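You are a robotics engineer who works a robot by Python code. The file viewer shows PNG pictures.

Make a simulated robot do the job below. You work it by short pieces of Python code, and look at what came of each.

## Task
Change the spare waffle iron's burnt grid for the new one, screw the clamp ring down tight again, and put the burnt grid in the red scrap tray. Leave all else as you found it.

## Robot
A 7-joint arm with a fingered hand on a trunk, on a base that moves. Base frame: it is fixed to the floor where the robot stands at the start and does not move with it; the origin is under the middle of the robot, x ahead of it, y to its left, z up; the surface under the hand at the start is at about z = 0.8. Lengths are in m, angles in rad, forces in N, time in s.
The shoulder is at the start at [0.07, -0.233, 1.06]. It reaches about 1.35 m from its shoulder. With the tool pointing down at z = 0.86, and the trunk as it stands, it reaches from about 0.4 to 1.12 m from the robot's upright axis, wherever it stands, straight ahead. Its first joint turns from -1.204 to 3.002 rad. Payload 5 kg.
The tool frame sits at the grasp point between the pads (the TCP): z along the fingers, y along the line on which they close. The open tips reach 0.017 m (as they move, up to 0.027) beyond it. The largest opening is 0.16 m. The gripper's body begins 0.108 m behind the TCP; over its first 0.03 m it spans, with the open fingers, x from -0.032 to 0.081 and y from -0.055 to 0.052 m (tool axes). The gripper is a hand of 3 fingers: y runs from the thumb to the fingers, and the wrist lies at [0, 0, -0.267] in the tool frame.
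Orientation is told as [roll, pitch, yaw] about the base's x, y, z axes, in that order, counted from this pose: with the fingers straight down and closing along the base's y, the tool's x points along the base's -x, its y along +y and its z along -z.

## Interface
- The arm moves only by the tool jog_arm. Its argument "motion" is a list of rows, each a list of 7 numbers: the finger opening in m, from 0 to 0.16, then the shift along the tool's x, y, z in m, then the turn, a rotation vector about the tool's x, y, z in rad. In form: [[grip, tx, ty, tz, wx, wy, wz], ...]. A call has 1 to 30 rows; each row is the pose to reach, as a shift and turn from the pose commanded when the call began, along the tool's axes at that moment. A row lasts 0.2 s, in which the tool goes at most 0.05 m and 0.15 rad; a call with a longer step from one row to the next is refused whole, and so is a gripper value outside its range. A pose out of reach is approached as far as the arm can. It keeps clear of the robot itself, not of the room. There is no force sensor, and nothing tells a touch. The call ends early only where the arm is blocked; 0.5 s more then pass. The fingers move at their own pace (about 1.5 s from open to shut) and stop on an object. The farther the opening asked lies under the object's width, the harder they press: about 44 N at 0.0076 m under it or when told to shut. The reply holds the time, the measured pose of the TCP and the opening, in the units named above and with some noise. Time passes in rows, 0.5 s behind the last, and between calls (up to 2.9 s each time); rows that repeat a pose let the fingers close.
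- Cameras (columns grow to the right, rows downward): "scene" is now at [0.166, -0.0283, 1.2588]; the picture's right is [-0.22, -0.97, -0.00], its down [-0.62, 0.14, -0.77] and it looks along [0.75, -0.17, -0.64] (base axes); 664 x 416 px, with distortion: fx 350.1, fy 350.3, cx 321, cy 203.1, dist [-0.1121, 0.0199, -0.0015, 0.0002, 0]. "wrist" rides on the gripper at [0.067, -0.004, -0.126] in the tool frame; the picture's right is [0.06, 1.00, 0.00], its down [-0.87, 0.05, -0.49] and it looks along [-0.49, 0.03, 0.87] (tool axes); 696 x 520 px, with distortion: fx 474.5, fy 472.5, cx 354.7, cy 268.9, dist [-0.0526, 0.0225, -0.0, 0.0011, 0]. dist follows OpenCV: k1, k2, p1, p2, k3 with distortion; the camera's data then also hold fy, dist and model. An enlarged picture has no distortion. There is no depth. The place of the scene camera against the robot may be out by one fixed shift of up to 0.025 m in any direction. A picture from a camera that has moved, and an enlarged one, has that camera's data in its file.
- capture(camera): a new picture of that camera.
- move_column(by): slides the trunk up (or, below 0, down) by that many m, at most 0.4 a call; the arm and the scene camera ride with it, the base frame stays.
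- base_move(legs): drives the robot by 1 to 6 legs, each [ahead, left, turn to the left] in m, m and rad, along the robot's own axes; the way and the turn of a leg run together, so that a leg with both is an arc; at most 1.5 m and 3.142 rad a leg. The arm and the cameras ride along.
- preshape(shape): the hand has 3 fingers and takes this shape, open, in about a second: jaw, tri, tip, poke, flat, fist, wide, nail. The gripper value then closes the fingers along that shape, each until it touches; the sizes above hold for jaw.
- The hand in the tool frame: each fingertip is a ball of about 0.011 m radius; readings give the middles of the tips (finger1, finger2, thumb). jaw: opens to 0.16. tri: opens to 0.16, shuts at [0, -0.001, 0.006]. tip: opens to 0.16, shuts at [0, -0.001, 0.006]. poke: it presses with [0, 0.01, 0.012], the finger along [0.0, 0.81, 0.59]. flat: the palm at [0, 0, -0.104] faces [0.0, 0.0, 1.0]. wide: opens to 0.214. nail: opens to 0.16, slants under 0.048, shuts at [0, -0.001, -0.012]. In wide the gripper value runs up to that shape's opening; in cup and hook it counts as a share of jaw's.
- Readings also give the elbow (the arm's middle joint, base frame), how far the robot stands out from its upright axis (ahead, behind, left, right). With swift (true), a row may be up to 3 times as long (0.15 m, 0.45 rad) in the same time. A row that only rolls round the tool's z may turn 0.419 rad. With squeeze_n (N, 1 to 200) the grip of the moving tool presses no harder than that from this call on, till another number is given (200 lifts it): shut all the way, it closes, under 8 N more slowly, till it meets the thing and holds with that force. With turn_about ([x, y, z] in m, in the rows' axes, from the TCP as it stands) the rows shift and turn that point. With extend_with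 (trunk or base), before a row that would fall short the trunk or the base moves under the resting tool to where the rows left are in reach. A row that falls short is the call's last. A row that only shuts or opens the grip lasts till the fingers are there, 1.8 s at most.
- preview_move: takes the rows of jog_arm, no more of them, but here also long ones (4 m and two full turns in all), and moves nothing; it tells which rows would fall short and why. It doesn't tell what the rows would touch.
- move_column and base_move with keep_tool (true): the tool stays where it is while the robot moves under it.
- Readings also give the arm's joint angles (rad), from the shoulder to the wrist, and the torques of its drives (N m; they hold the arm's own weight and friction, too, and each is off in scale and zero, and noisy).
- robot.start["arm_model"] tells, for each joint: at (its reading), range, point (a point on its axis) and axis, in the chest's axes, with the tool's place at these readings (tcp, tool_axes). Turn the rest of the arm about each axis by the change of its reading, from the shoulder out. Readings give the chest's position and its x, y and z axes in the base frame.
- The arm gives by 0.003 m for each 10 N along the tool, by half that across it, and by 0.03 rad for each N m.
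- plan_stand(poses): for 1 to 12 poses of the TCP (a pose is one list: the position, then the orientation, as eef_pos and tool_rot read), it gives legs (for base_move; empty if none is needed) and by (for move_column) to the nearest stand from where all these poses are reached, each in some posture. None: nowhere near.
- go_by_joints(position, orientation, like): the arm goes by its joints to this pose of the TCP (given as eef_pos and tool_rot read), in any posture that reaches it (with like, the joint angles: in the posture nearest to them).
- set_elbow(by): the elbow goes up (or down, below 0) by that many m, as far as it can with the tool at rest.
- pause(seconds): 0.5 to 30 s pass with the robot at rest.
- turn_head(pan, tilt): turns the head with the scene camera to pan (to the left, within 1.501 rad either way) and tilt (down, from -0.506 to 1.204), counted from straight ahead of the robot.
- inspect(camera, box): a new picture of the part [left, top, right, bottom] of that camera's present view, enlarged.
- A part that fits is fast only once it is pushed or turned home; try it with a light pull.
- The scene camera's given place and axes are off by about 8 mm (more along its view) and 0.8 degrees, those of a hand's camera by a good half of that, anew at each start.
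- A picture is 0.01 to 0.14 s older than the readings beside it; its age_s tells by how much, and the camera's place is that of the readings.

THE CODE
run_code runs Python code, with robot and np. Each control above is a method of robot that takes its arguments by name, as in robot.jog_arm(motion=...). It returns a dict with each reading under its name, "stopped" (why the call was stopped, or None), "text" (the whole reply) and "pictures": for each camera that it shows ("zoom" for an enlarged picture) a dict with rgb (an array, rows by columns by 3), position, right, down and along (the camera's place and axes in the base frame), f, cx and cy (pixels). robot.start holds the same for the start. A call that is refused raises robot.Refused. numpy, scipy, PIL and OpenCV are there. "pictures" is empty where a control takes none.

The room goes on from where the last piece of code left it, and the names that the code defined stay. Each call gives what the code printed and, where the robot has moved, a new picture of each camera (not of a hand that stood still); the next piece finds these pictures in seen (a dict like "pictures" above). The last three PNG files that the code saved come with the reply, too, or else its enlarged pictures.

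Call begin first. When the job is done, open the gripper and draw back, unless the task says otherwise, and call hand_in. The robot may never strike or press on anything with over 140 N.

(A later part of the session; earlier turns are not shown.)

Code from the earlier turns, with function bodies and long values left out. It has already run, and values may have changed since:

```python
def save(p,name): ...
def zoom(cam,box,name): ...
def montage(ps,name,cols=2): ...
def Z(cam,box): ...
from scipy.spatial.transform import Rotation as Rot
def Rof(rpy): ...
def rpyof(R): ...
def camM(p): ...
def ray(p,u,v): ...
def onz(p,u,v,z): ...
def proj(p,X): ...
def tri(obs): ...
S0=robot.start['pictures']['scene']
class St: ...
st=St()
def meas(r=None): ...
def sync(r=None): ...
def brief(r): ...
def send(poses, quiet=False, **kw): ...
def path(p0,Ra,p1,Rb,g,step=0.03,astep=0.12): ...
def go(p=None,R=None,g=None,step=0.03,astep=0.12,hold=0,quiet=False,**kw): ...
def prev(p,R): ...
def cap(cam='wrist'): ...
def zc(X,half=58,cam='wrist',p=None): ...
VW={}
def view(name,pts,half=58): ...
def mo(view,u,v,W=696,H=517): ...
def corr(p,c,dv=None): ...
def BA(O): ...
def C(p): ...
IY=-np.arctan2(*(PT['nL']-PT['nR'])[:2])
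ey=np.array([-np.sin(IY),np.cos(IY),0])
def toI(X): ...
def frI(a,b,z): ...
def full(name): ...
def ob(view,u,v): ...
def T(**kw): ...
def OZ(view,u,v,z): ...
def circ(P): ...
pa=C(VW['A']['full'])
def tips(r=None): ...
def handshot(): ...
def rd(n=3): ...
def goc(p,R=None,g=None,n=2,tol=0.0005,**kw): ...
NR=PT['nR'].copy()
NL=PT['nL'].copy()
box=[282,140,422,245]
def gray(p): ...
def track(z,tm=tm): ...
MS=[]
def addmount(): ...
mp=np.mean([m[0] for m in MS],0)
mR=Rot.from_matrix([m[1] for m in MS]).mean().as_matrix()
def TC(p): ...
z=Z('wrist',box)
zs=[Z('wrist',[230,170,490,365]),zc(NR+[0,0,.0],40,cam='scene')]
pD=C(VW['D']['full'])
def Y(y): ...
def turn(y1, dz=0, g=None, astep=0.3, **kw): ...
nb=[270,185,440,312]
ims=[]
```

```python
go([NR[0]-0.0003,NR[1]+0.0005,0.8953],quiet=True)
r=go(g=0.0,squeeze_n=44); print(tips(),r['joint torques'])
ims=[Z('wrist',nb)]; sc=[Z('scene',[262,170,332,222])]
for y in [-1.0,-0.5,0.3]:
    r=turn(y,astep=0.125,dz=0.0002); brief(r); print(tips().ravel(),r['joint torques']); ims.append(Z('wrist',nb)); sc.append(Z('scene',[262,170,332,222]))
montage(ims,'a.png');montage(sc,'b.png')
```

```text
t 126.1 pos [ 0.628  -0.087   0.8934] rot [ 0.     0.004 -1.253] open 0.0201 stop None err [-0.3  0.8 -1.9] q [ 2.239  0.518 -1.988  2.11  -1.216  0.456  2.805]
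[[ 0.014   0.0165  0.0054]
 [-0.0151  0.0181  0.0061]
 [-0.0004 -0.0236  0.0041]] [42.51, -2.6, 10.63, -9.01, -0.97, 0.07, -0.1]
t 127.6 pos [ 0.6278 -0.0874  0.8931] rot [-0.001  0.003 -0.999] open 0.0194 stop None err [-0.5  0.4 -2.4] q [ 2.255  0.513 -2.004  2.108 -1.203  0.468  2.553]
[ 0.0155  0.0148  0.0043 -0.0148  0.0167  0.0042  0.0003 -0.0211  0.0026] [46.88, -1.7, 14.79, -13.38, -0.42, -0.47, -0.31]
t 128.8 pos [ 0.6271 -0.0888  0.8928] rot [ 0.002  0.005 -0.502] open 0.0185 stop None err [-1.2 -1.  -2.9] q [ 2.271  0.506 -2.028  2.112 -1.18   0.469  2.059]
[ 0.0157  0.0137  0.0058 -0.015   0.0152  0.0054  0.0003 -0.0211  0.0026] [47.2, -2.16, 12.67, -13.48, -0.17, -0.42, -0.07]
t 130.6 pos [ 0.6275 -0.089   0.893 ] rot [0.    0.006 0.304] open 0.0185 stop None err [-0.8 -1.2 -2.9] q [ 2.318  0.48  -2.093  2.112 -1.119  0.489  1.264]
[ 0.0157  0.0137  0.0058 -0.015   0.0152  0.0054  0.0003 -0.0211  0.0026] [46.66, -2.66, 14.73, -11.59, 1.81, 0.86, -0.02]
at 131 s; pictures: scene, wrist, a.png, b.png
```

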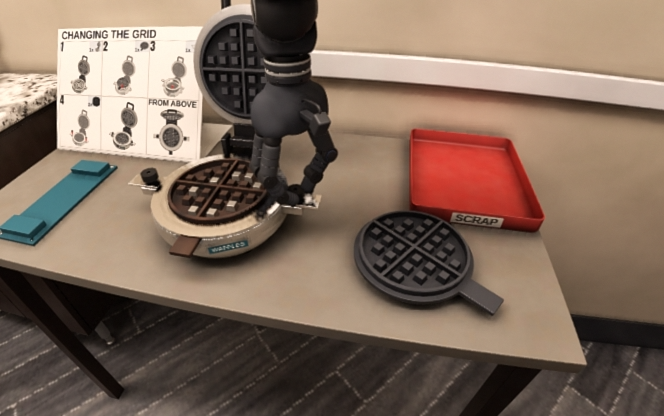

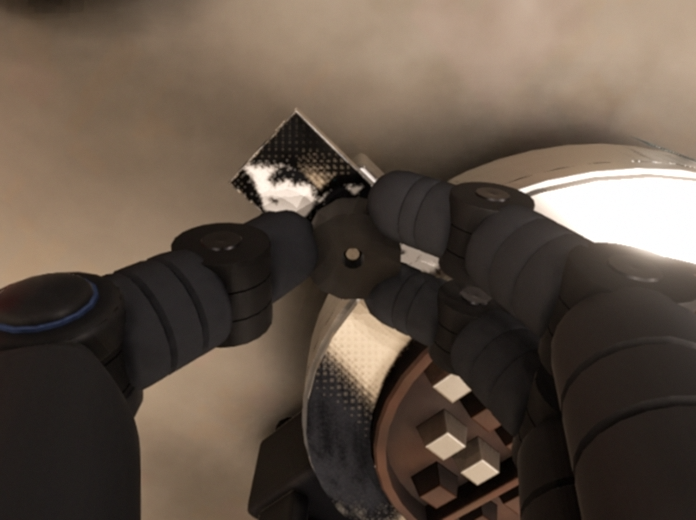

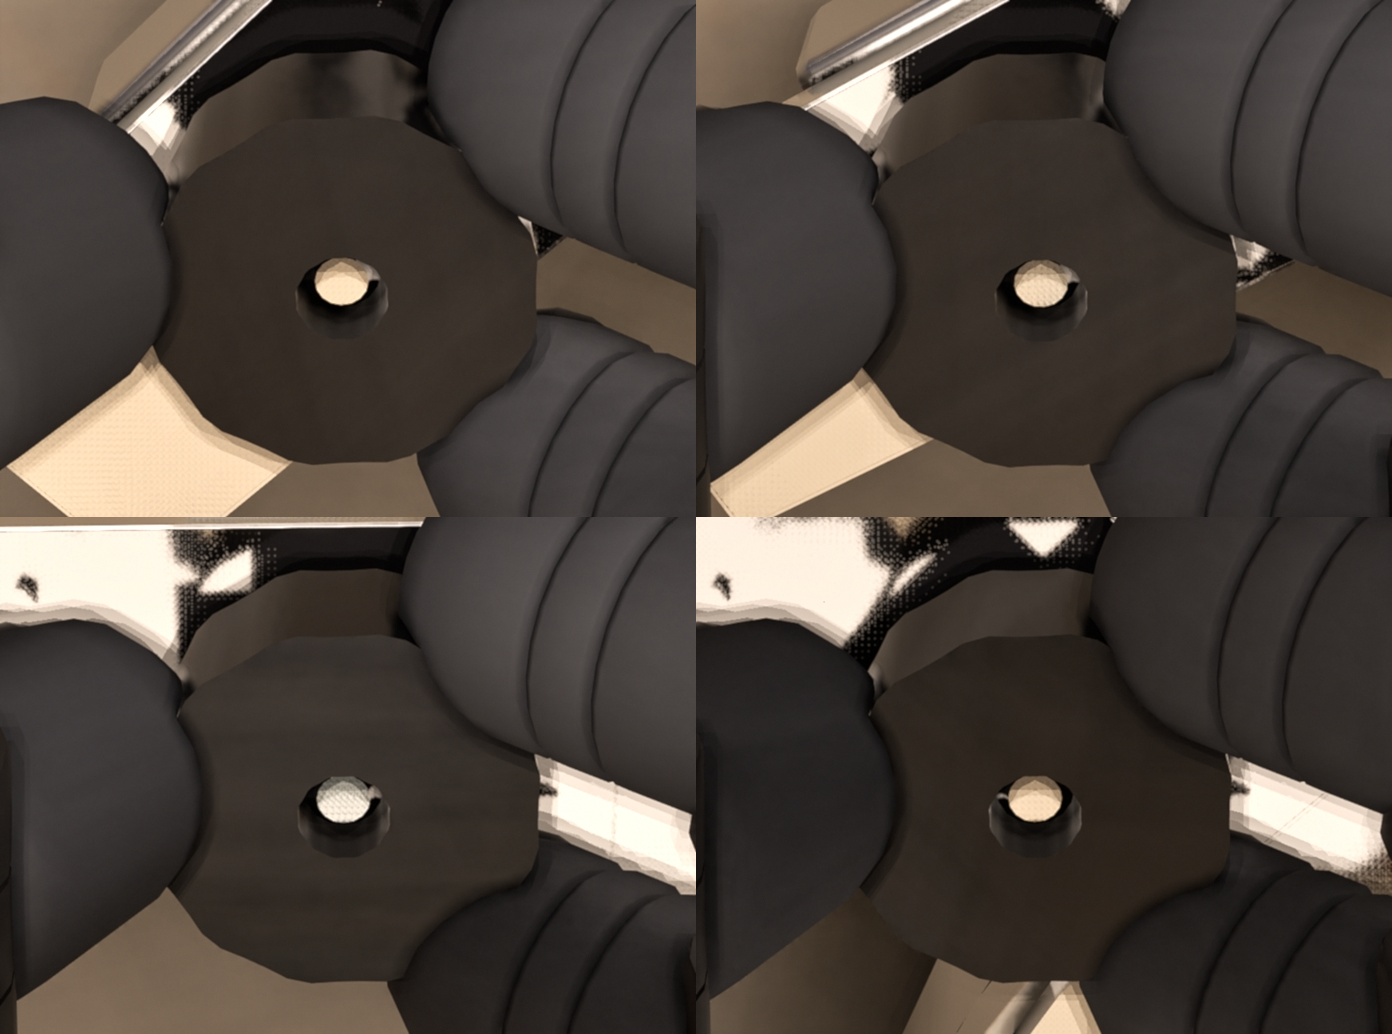

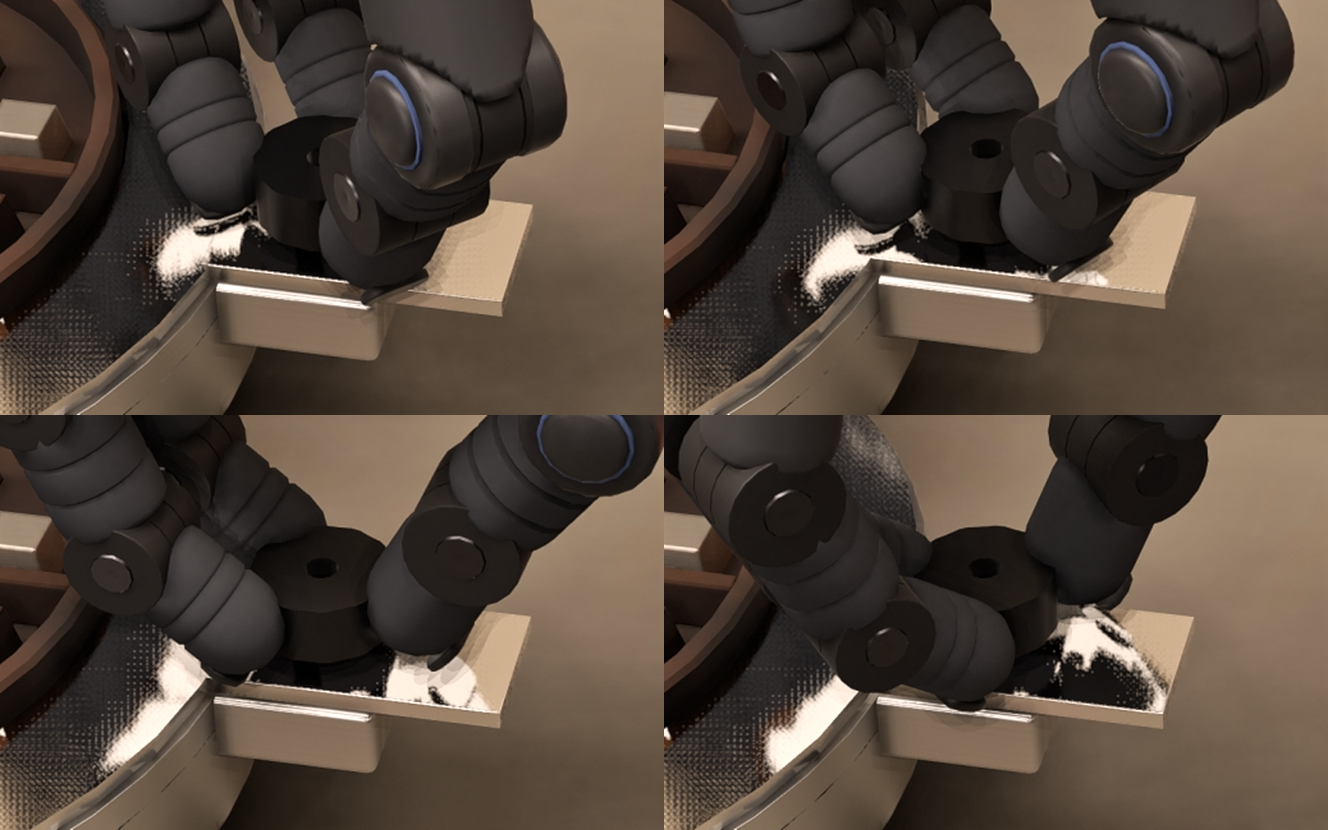

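```python
sb=[262,175,332,219]
r=turn(1.9,astep=0.2,dz=0.0); brief(r); print(tips().ravel(),r['joint torques'])
ims=[Z('wrist',nb)]
go(g=0.043,quiet=True)
go([st.p[0],st.p[1],0.897],quiet=True)
r=turn(IY,astep=0.3); brief(r)
ims+= [Z('wrist',nb),Z('scene',[262,178,332,222])]
montage(ims,'a.png')
```

```text
t 132.5 pos [ 0.629  -0.0876  0.8947] rot [0.004 0.001 1.899] open 0.0184 stop None err [ 0.7  0.2 -1.2] q [ 2.398  0.44  -2.201  2.119 -1.002  0.513 -0.309]
[ 0.0157  0.0137  0.0058 -0.015   0.0152  0.0054  0.0003 -0.0211  0.0026] [44.31, -2.21, 11.99, -9.62, 0.5, 1.86, -0.18]
t 137.3 pos [ 0.6272 -0.0884  0.8966] rot [ 0.002  0.    -0.423] open 0.0445 stop None err [-1.1 -0.6 -0.4] q [ 2.285  0.501 -2.042  2.112 -1.168  0.475  1.986]
at 137 s; pictures: scene, wrist, a.png
```

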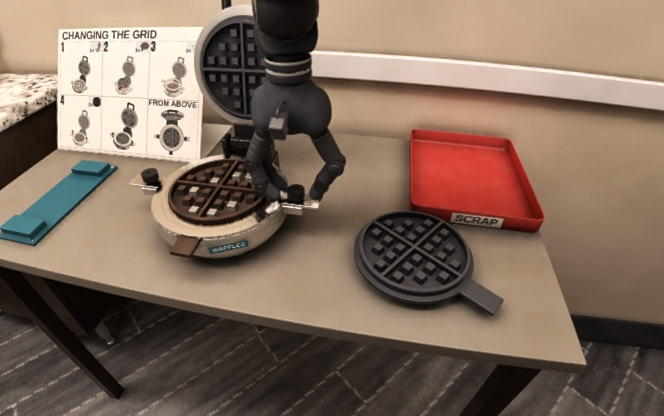

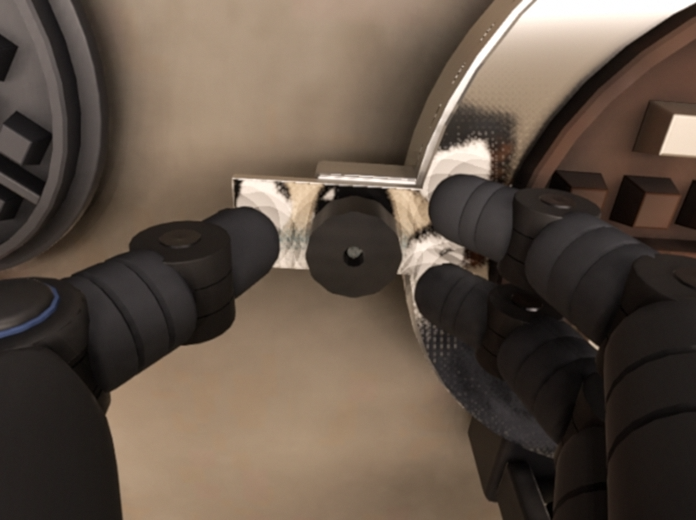

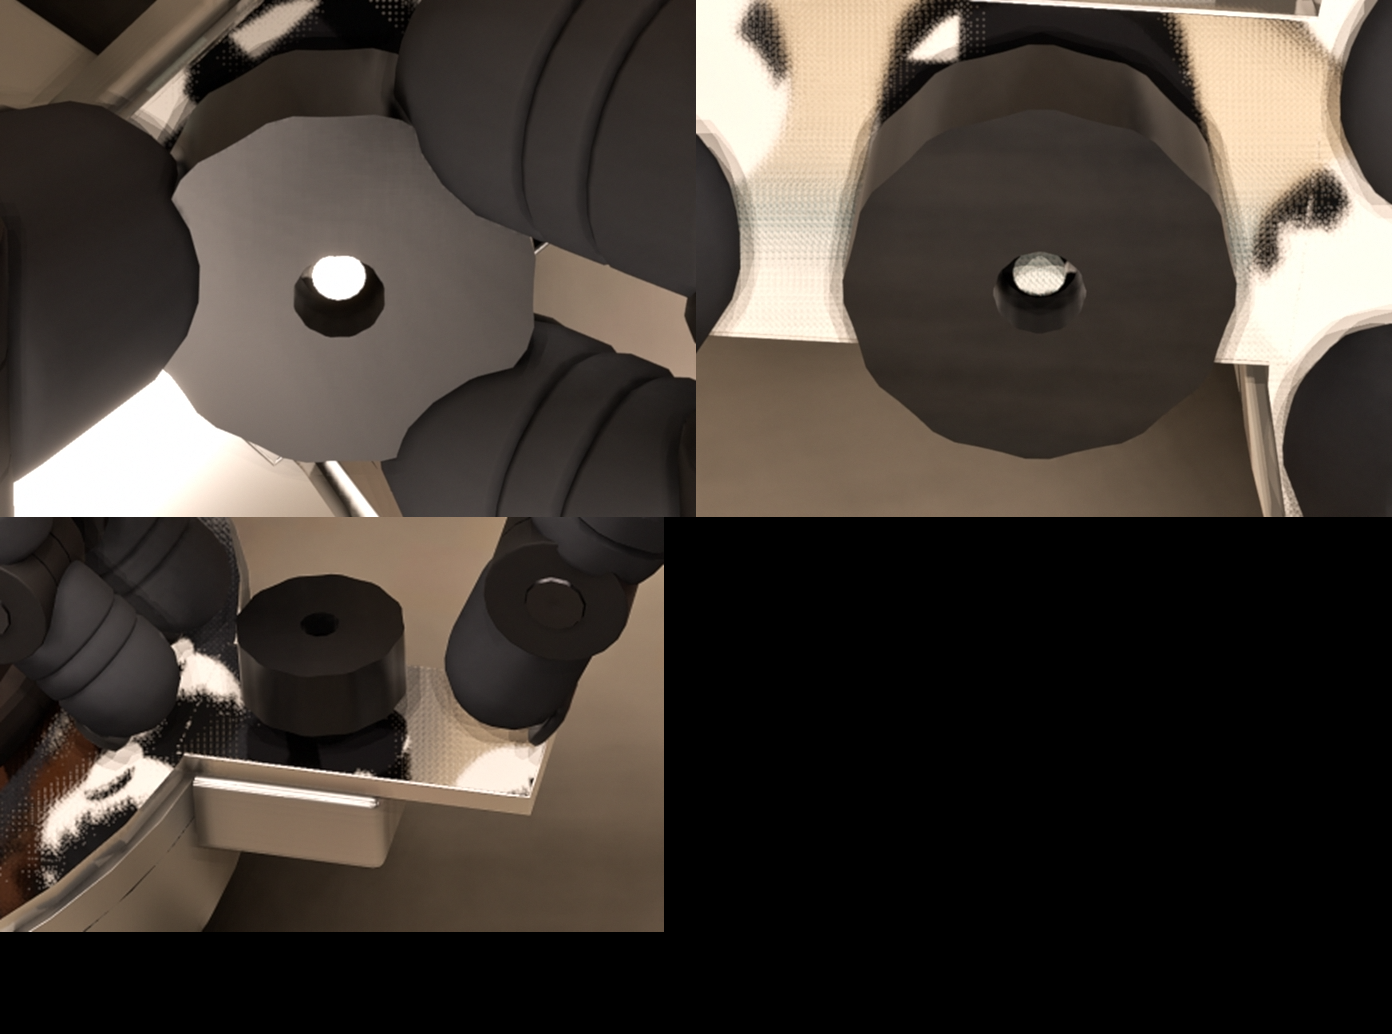

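```python
def stroke(N,z,y0,y1,dz,sq,pull=0.0,shot=True):
    turn(y0,astep=0.35)
    go([N[0],N[1],z],quiet=True)
    r=go(g=0.0,squeeze_n=sq,quiet=True); a=Z('wrist',nb) if shot else None
    r=turn(y1,astep=0.25,dz=dz)
    if pull: r=go(st.p+[0,0,pull],quiet=True,hold=1)
    brief(r); print('   ',r['joint torques'],tips().ravel())
    return a,(Z('wrist',nb) if shot else None)
def release(z,g=0.043):
    go(g=g,quiet=True); go([st.p[0],st.p[1],z],quiet=True)
ims=[];sc=[]
NRg=NR+[0,0.0003,0]; tot=3.15
for k in range(2):
    ims+=stroke(NRg,0.8955+0.0008*k,-1.2,3.8,0.0008,20); tot+=5
    release(0.898); turn(IY,astep=0.35); sc.append(Z('scene',[262,178,332,222]))
montage(ims,'a.png');montage(sc,'b.png')
```

```text
t 145.6 pos [ 0.6278 -0.0891  0.8953] rot [ 0.001  0.001 -2.481] open 0.0173 stop None err [-0.8 -1.1 -1. ] q [ 2.414  0.431 -2.222  2.122 -0.977  0.515 -2.206]
    [40.36, -2.13, 7.93, -6.58, -1.02, 1.1, -0.14] [ 0.0157  0.0148  0.0061 -0.015   0.0147  0.0057 -0.0004 -0.0218  0.0041]
t 159.1 pos [ 0.6289 -0.0885  0.8968] rot [-0.002 -0.001 -2.476] open 0.0155 stop None err [ 0.3 -0.5 -0.3] q [ 2.416  0.433 -2.224  2.122 -0.974  0.518 -2.211]
    [40.46, -2.41, 7.7, -7.54, -2.1, 0.91, -0.3] [ 0.0156  0.0164  0.0074 -0.0151  0.0162  0.0071 -0.0004 -0.0216  0.0053]
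at 164 s; pictures: scene, wrist, a.png, b.png
```

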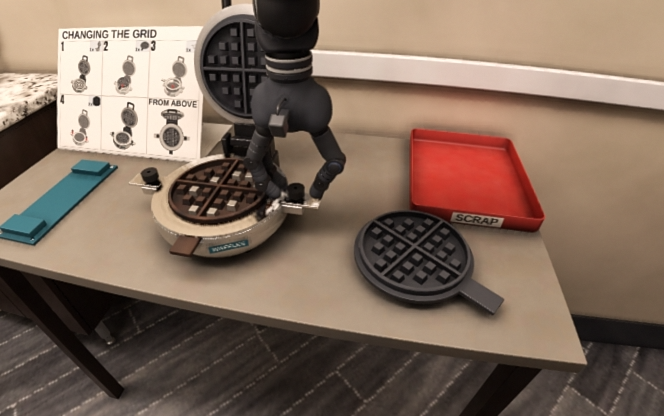

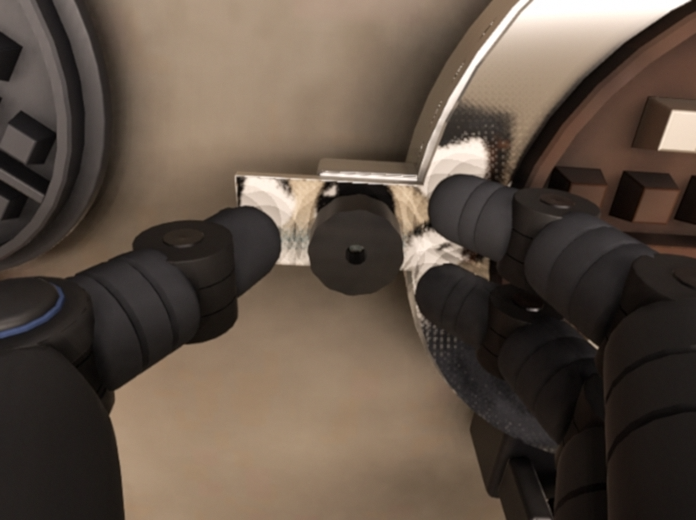

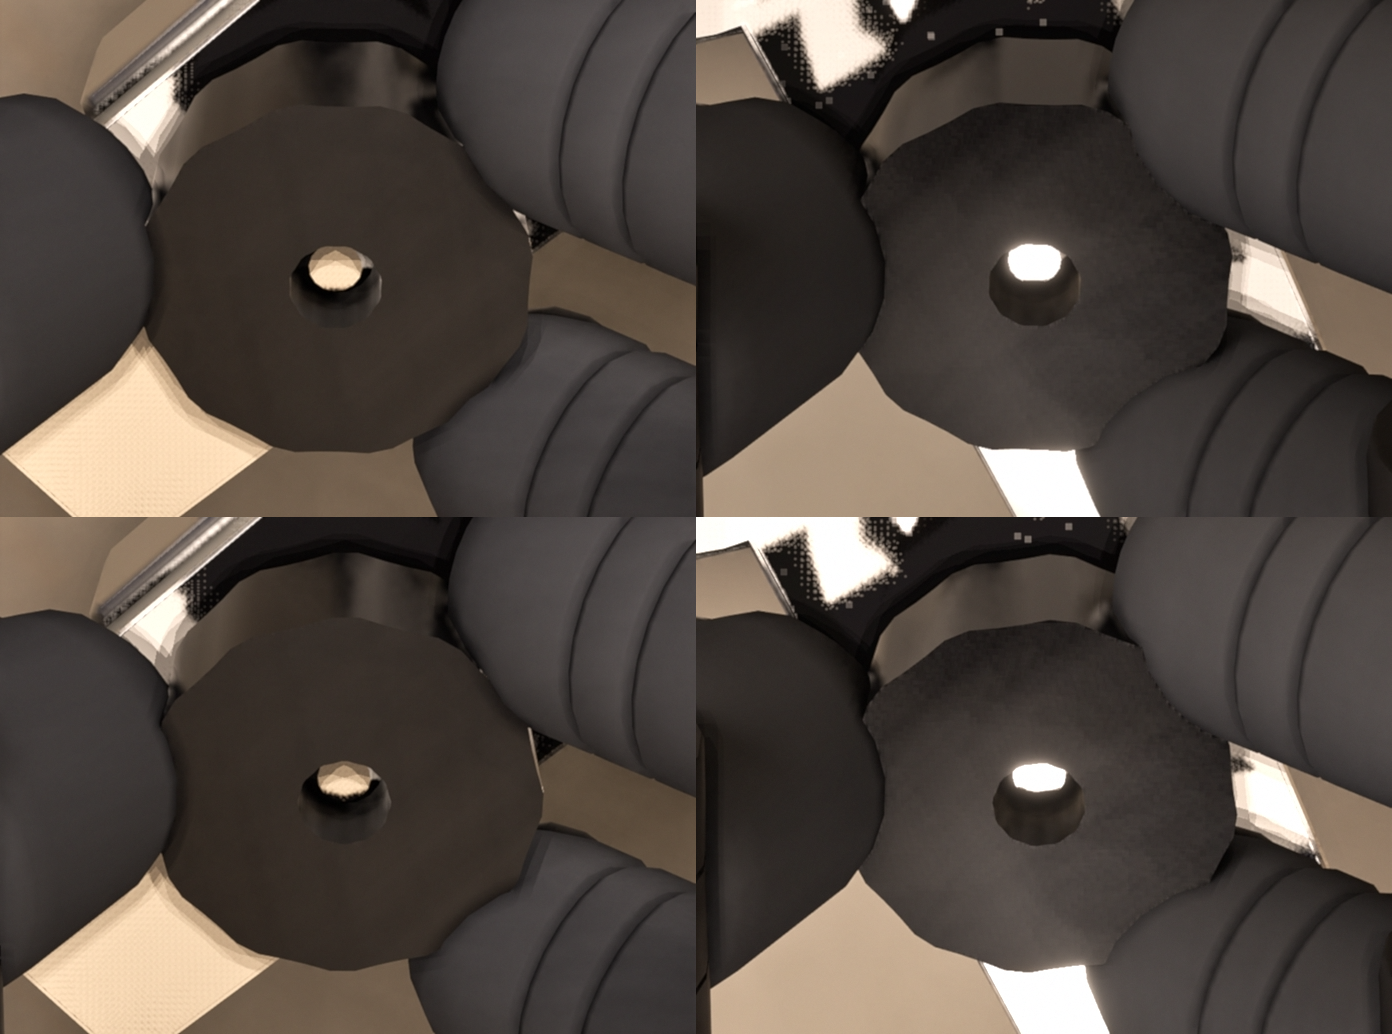

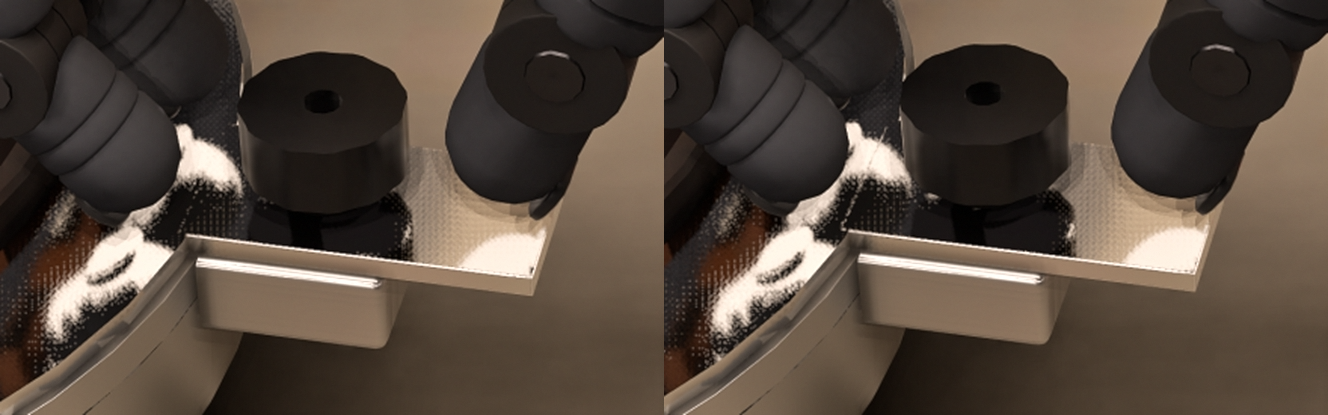

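```python
sb=[262,170,332,214]
def unscrew(N,k0,n,sbox,y0=-1.2,y1=3.8):
    global tot
    ims=[];sc=[]
    for k in range(k0,k0+n):
        zg=0.8952+tot/(2*np.pi)*0.001
        a,b=stroke(N,zg,y0,y1,0.0008,20,pull=0.004); tot+=y1-y0
        e=st.last['eef_pos'][2]-st.p[2]; ims.append(b)
        print('   turns',round(tot/2/np.pi,2),'pull err',round(e*1000,1))
        if e>-0.0012: print('maybe free'); break
        go(st.p-[0,0,0.004],quiet=True)
        release(zg+0.002)
    montage(ims,'a.png'); return ims
ims=unscrew(NRg,0,4,sb)
```

```text
t 172.9 pos [ 0.6285 -0.0876  0.8997] rot [-0.004  0.002 -2.475] open 0.019 stop None err [-0.1  0.4 -2.4] q [ 2.421  0.433 -2.225  2.124 -0.97   0.522 -2.211]
    [46.1, 0.06, 10.92, -11.77, -2.2, 0.7, -0.14] [ 0.015   0.0173  0.006  -0.0146  0.0157  0.0058  0.0008 -0.0219  0.0045]
   turns 2.89 pull err -2.4
t 186.1 pos [ 0.6295 -0.087   0.899 ] rot [-0.003  0.002 -2.48 ] open 0.0198 stop None err [ 0.9  1.  -3.9] q [ 2.398  0.445 -2.194  2.121 -1.007  0.515 -2.213]
    [45.73, -0.5, 11.6, -14.04, -1.08, -0.08, -0.1] [ 0.0153  0.0161  0.0061 -0.0149  0.0159  0.0062  0.0002 -0.0229  0.0042]
   turns 3.68 pull err -3.9
t 200.0 pos [ 0.6272 -0.0875  0.903 ] rot [-0.007  0.001 -2.484] open 0.0157 stop None err [-1.4  0.5 -0.7] q [ 2.426  0.433 -2.224  2.117 -0.974  0.534 -2.208]
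    [39.25, -2.6, 7.85, -11.91, -1.1, -0.26, 0.02] [ 0.015   0.0174  0.0051 -0.0155  0.0164  0.0055 -0.0002 -0.0202  0.0047]
   turns 4.48 pull err -0.7
maybe free
at 200 s; pictures: scene, wrist, a.png
```

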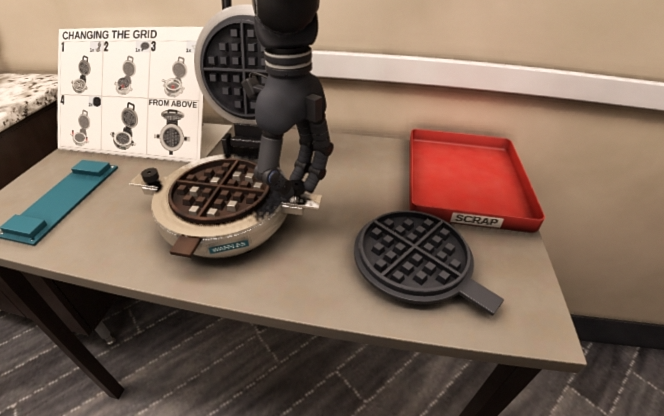

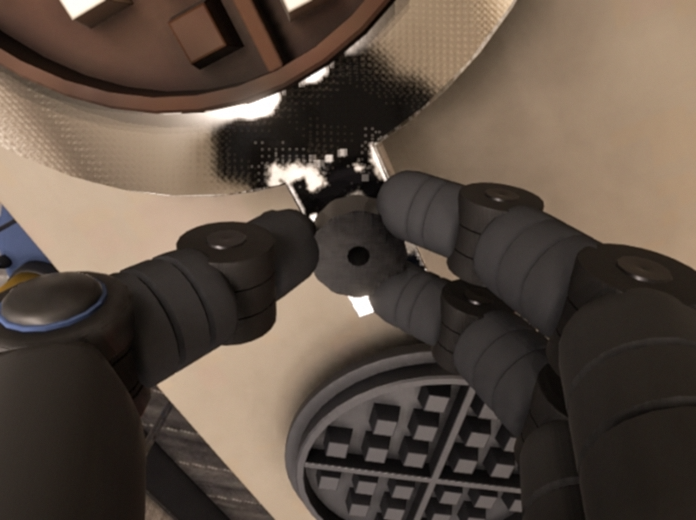

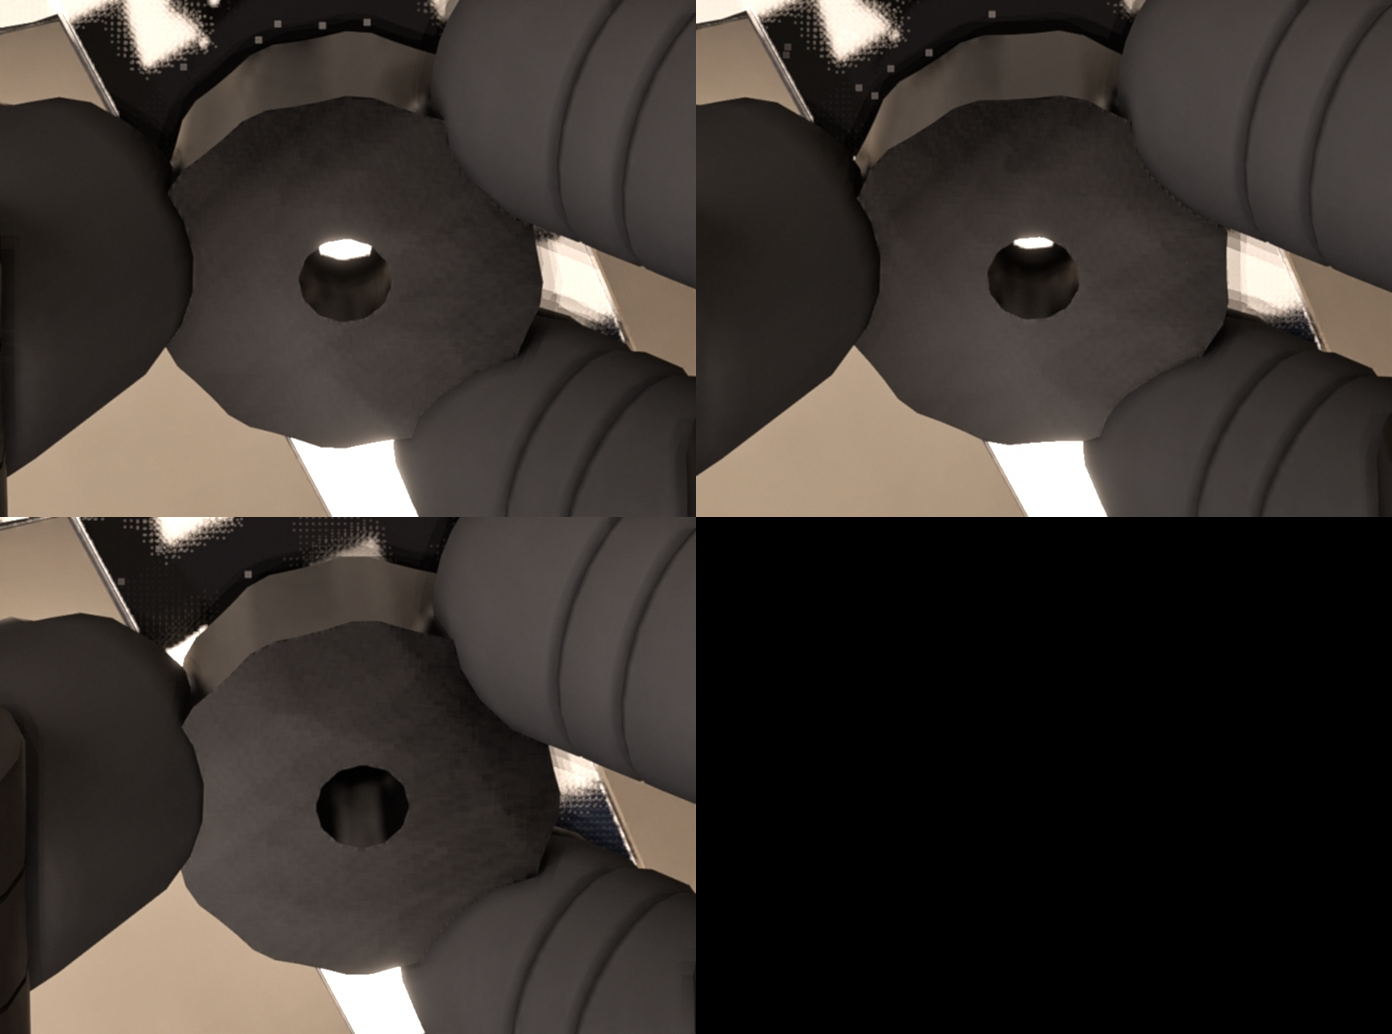

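```python
r=go(st.p+[0,0,0.008],step=0.002); print(r['joint torques'])
r=go(st.p+[0,0,0.025],step=0.004); print(r['joint torques'])
a=Z('wrist',nb)
turn(IY,astep=0.3)
montage([a,Z('wrist',nb),Z('scene',[255,150,345,215]),zc(NR-[0,0,0.015],60)],'a.png')
```

```text
t 201.3 pos [ 0.6289 -0.0896  0.9112] rot [-0.006  0.003 -2.483] open 0.0157 stop None err [ 0.3 -1.6 -0.5] q [ 2.436  0.436 -2.22   2.114 -0.981  0.546 -2.215]
[40.11, -2.06, 8.38, -11.28, -0.94, -0.03, -0.16]
t 203.0 pos [ 0.6282 -0.0884  0.9349] rot [-0.006  0.003 -2.483] open 0.0161 stop None err [-0.4 -0.4 -1.8] q [ 2.464  0.44  -2.206  2.1   -1.     0.588 -2.227]
[38.25, -3.73, 6.74, -13.67, -0.74, -0.09, -0.17]
at 207 s; pictures: scene, wrist, a.png
```

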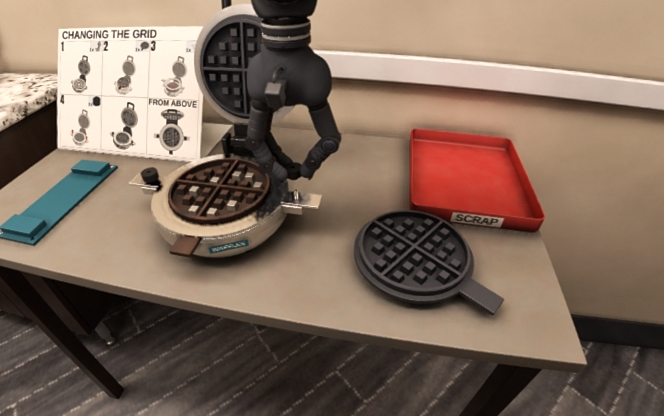

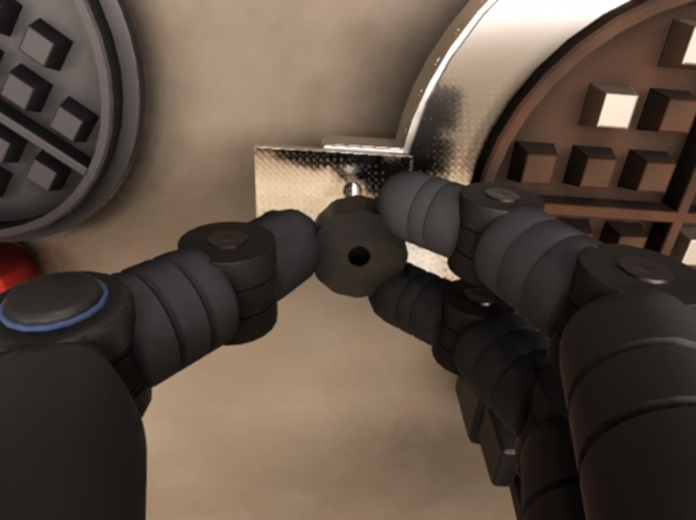

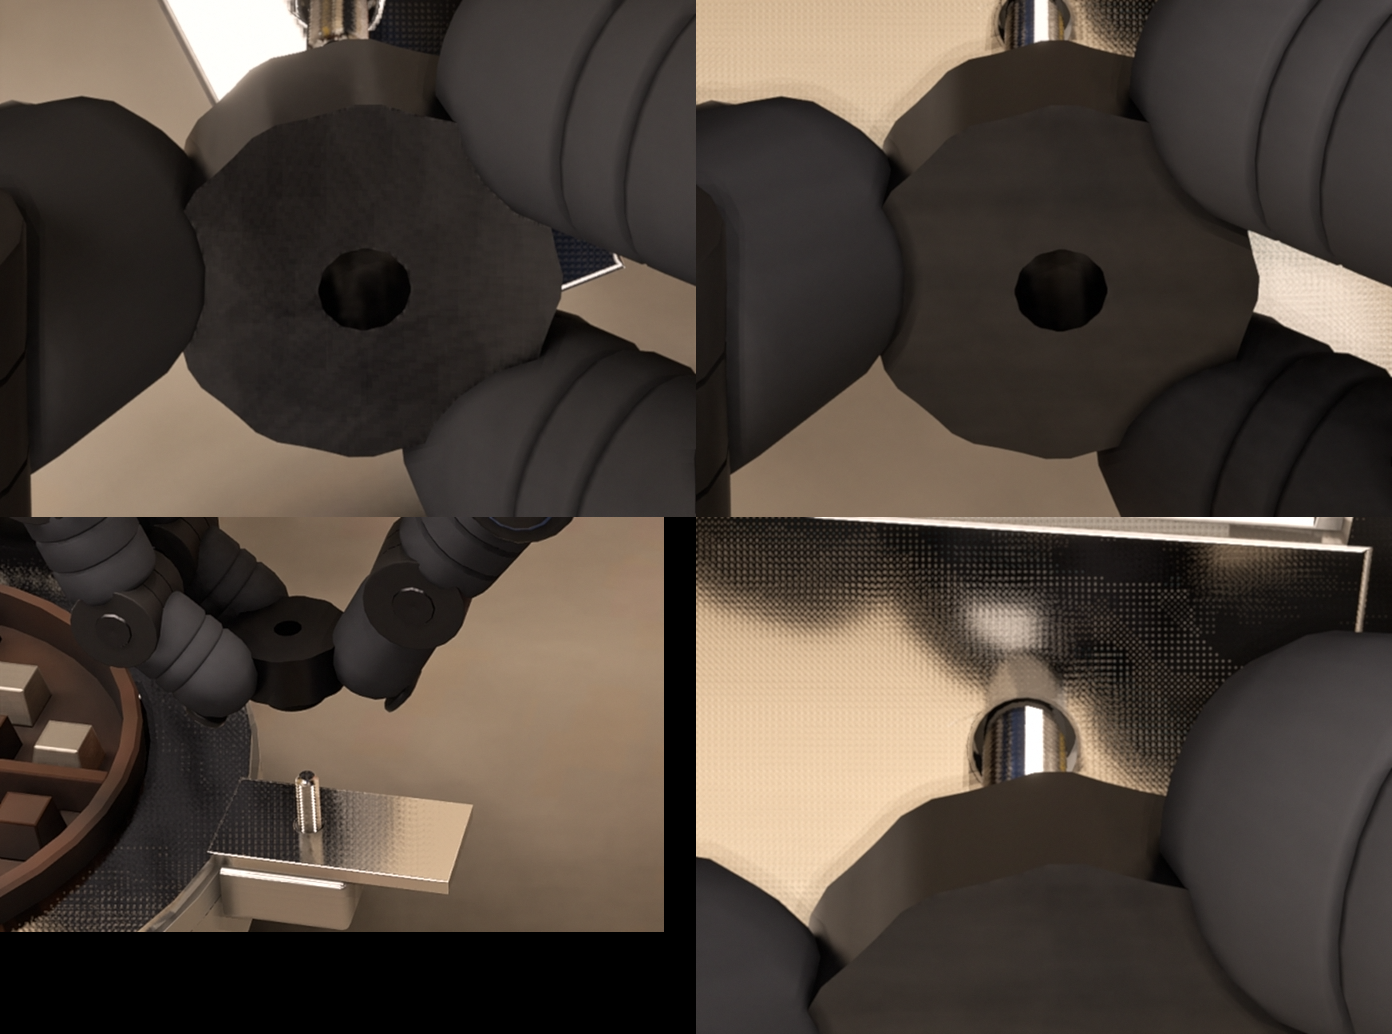

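```python
PK1=frI(0.19,-0.225,0); PK2=frI(0.10,-0.225,0)
go([NR[0],NR[1],0.95],quiet=True)
go(frI(0.03,-0.225,0.95),quiet=True)
go(PK1+[0,0,0.95],quiet=True)
go(PK1+[0,0,0.835],step=0.02)
for zz in [0.828,0.825,0.823,0.822,0.821,0.820,0.819,0.818]:
    r=go(PK1+[0,0,zz],quiet=True,hold=1); print(zz,np.array(r['eef_pos']),np.array(r['joint torques']),tips()[:,2])
    if zz<0.8225 and r['eef_pos'][2]-zz>0.0015: break
montage([Z('wrist',nb),zc(PK1+[0,0,0.815],35,cam='scene')],'a.png')
```

```text
t 212.4 pos [ 0.7641 -0.2499  0.8335] rot [ 0.001  0.003 -0.423] open 0.017 stop None err [-0.7 -2.  -1.5] q [ 2.22   0.62  -2.262  1.836 -1.166  0.421  1.545]
0.828 [ 0.7651 -0.2481  0.8281] [46.56 -6.97  9.83 -7.05 -0.91 -0.05 -0.18] [0.0051 0.0058 0.004 ]
0.825 [ 0.7641 -0.2488  0.8224] [47.44 -7.7  10.06 -8.49 -0.84  0.12 -0.07] [0.0051 0.0058 0.004 ]
0.823 [ 0.7648 -0.2487  0.8206] [47.09 -5.87 11.31 -7.14 -0.74  0.07 -0.17] [0.0051 0.0058 0.004 ]
0.822 [ 0.7648 -0.2486  0.8194] [48.38 -7.25 10.88 -8.95 -0.69 -0.01 -0.19] [0.0051 0.0058 0.0046]
0.821 [ 0.7647 -0.249   0.8193] [46.56 -6.28  9.94 -7.95 -0.95  0.02 -0.1 ] [0.0051 0.0058 0.0042]
0.82 [ 0.764  -0.2478  0.8185] [45.72 -6.59  9.96 -6.12 -0.79  0.28 -0.18] [0.0051 0.0041 0.0042]
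0.819 [ 0.7641 -0.2477  0.8184] [44.45 -7.54  9.38 -5.65 -0.46  0.21 -0.38] [0.0051 0.0041 0.0042]
0.818 [ 0.7642 -0.2476  0.8182] [42.59 -9.03  9.43 -6.47 -0.29  0.09 -0.11] [0.0051 0.005  0.0042]
at 217 s; pictures: scene, wrist, a.png
```

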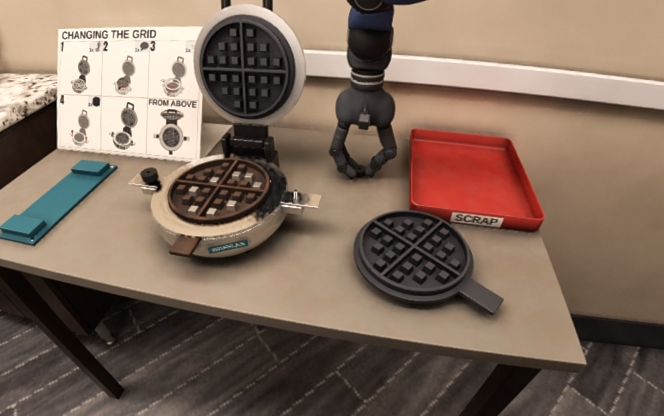

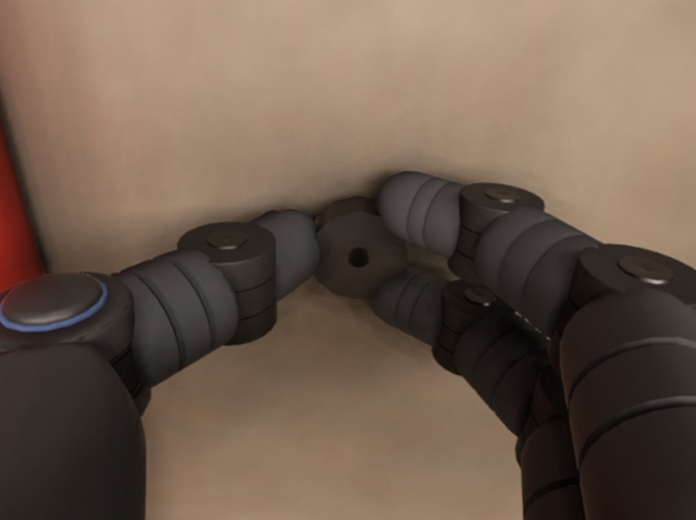

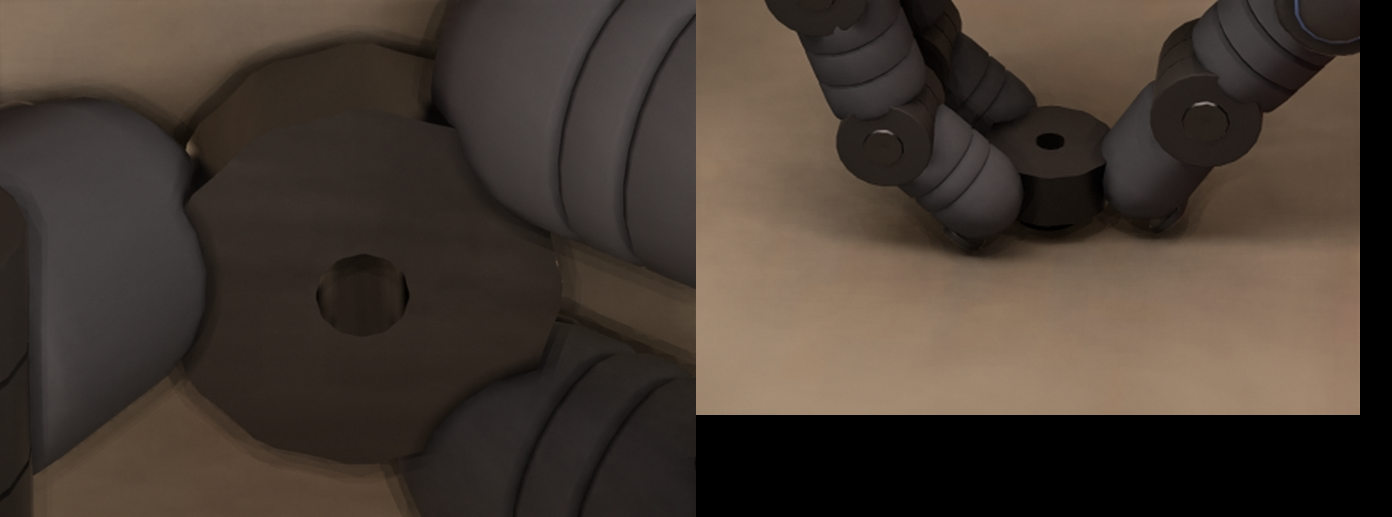

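```python
go(PK1+[0,0,0.820],quiet=True); go(g=0.045,quiet=True); go(PK1+[0,0,0.86],step=0.01,quiet=True)
a=zc(PK1+[0,0,0.819],60)
go(PK1+[0,0,0.97],quiet=True); go(frI(0.0,-0.2,0.97),quiet=True); go([NL[0],NL[1],0.97],quiet=True)
go([NL[0],NL[1],0.915],g=0.043,hold=1); 
b=Z('wrist',nb); print(proj(TC(b),[0,0,0.915-NL[2]]))
montage([a,b],'a.png'); print(st.last['text'])
```

```text
t 227.2 pos [0.7401 0.1593 0.9131] rot [ 0.003  0.002 -0.422] open 0.0424 stop None err [-1.2 -0.2 -1.9] q [ 2.182  0.044 -1.99   1.574 -1.18   0.606  1.944]
[[329.3114 170.5462]]
time: 227.2
eef_pos: [0.7401, 0.1593, 0.9131]
tool_rot: [0.003, 0.002, -0.422]
opening: 0.0424
shape: jaw
fingertips: [[0.0149, 0.0313, 0.0065], [-0.0146, 0.0325, 0.0063], [-0.0004, -0.0333, 0.0055]]
joint angles: [2.182, 0.044, -1.99, 1.574, -1.18, 0.606, 1.944]
joint torques: [50.65, 9.63, 8.68, -12.87, -0.58, -0.14, -0.13]
elbow: [0.5372, -0.2202, 1.3714]
joints allow a turn about the tool's z of: [1.047, -5.236]
trunk travel left (down, up): [-0.45, 0.49]
robot x, y, heading: [0.0005, -0.0003, 0.001]
stands out: [0.799, 0.28, 0.28, 0.319]
chest position: [0.0038, -0.0015, 1.0595]
chest axes: [[1.0, 0.0, -0.0045], [0.0, 1.0, 0.0012], [0.0045, -0.0012, 1.0]]
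head pan, tilt: [-0.225, 0.684]
at 227 s; pictures: scene, wrist, a.png
```

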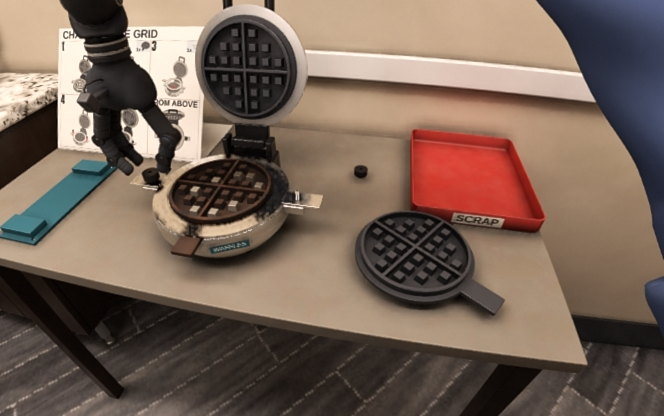

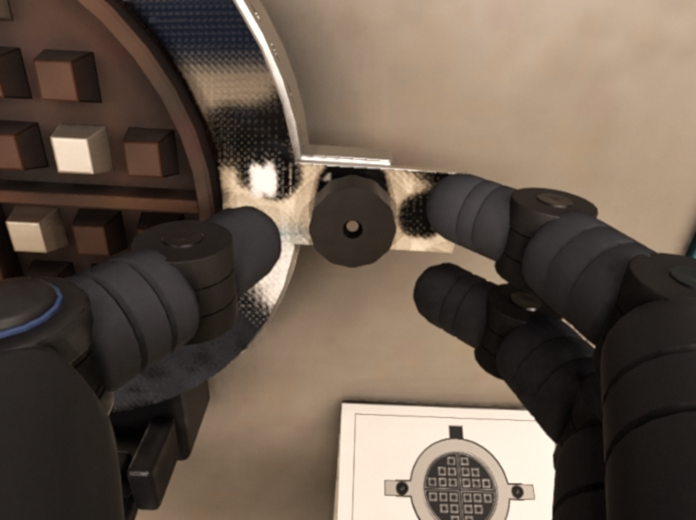

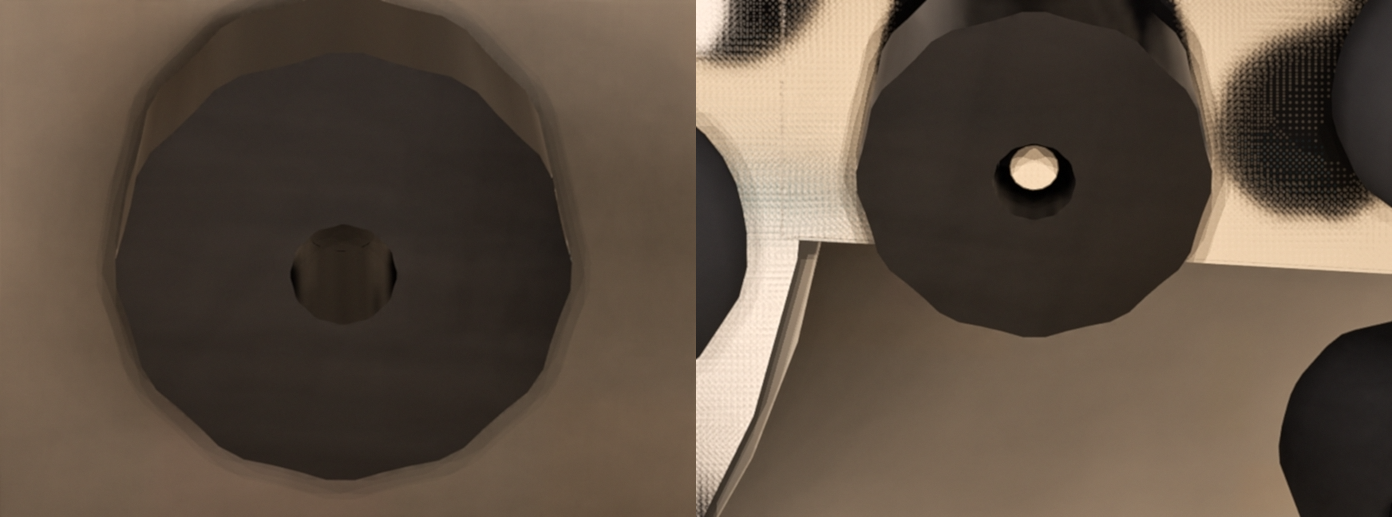

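```python
NLg=NL+0.0007*ey
go([NLg[0],NLg[1],0.8985],step=0.006)
refL=[Z('wrist',nb),Z('scene',[120,160,190,204])]
tot=0
a,b=stroke(NLg,0.8962,-1.2,3.8,0.0008,44); tot+=5
release(0.8985)
ims=unscrew(NLg,0,5,None)
montage(refL+[a,b],'b.png')
```

```text
t 228.1 pos [0.7396 0.1599 0.8961] rot [ 0.003  0.002 -0.422] open 0.043 stop None err [-2.  -0.3 -2.4] q [ 2.162  0.045 -1.99   1.585 -1.173  0.581  1.955]
t 236.9 pos [0.7405 0.1606 0.8959] rot [ 0.004  0.001 -2.481] open 0.0158 stop None err [-1.1  0.4 -1.1] q [ 2.375 -0.075 -2.309  1.639 -0.717  0.745 -2.065]
    [47.15, 12.81, 5.32, -14.28, -0.61, 1.01, -0.06] [ 0.015   0.0141  0.0052 -0.015   0.0147  0.0062 -0.0007 -0.0215  0.0041]
t 250.6 pos [0.7398 0.1599 0.8978] rot [ 0.003 -0.005 -2.481] open 0.0184 stop None err [-1.8 -0.3 -3. ] q [ 2.361 -0.063 -2.283  1.632 -0.761  0.744 -2.086]
    [52.61, 13.76, 8.96, -18.03, -0.22, 0.42, -0.06] [ 0.0143  0.0146  0.0064 -0.0148  0.0153  0.0062  0.     -0.0225  0.0043]
   turns 1.59 pull err -3.0
t 264.6 pos [0.7405 0.1605 0.8963] rot [-0.003 -0.004 -2.486] open 0.0192 stop None err [-1.1  0.3 -5.3] q [ 2.36  -0.061 -2.281  1.632 -0.761  0.742 -2.084]
    [51.72, 13.09, 9.59, -21.34, 0.44, -0.44, 0.01] [ 0.0144  0.0175  0.006  -0.0151  0.0158  0.0064  0.     -0.0224  0.0033]
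   turns 2.39 pull err -5.3
t 278.1 pos [0.7408 0.1598 0.8984] rot [ 0.    -0.004 -2.478] open 0.0152 stop None err [-0.8 -0.4 -4. ] q [ 2.372 -0.07  -2.3    1.634 -0.733  0.752 -2.077]
    [52.57, 13.93, 7.5, -21.35, 0.26, -0.37, -0.17] [ 0.0154  0.0154  0.0056 -0.0149  0.0155  0.0074 -0.0009 -0.0223  0.0055]
   turns 3.18 pull err -4.0
t 291.9 pos [0.7406 0.1602 0.8994] rot [ 0.002  0.001 -2.48 ] open 0.0175 stop None err [-1.   0.  -3.8] q [ 2.372 -0.066 -2.292  1.635 -0.74   0.745 -2.079]
    [50.86, 15.32, 7.08, -18.79, -1.25, 0.32, -0.13] [ 0.0148  0.0151  0.0057 -0.0153  0.0164  0.0065 -0.0009 -0.022   0.0038]
   turns 3.98 pull err -3.8
t 305.8 pos [0.7415 0.1598 0.9021] rot [ 0.002 -0.001 -2.479] open 0.0201 stop None err [-0.1 -0.4 -1.9] q [ 2.386 -0.077 -2.313  1.635 -0.71   0.759 -2.066]
    [46.0, 11.77, 6.76, -16.15, 0.08, 0.59, -0.15] [ 0.0144  0.0157  0.0062 -0.0152  0.0159  0.0057  0.0006 -0.0238  0.0038]
   turns 4.77 pull err -1.9
at 308 s; pictures: scene, wrist, a.png, b.png
```

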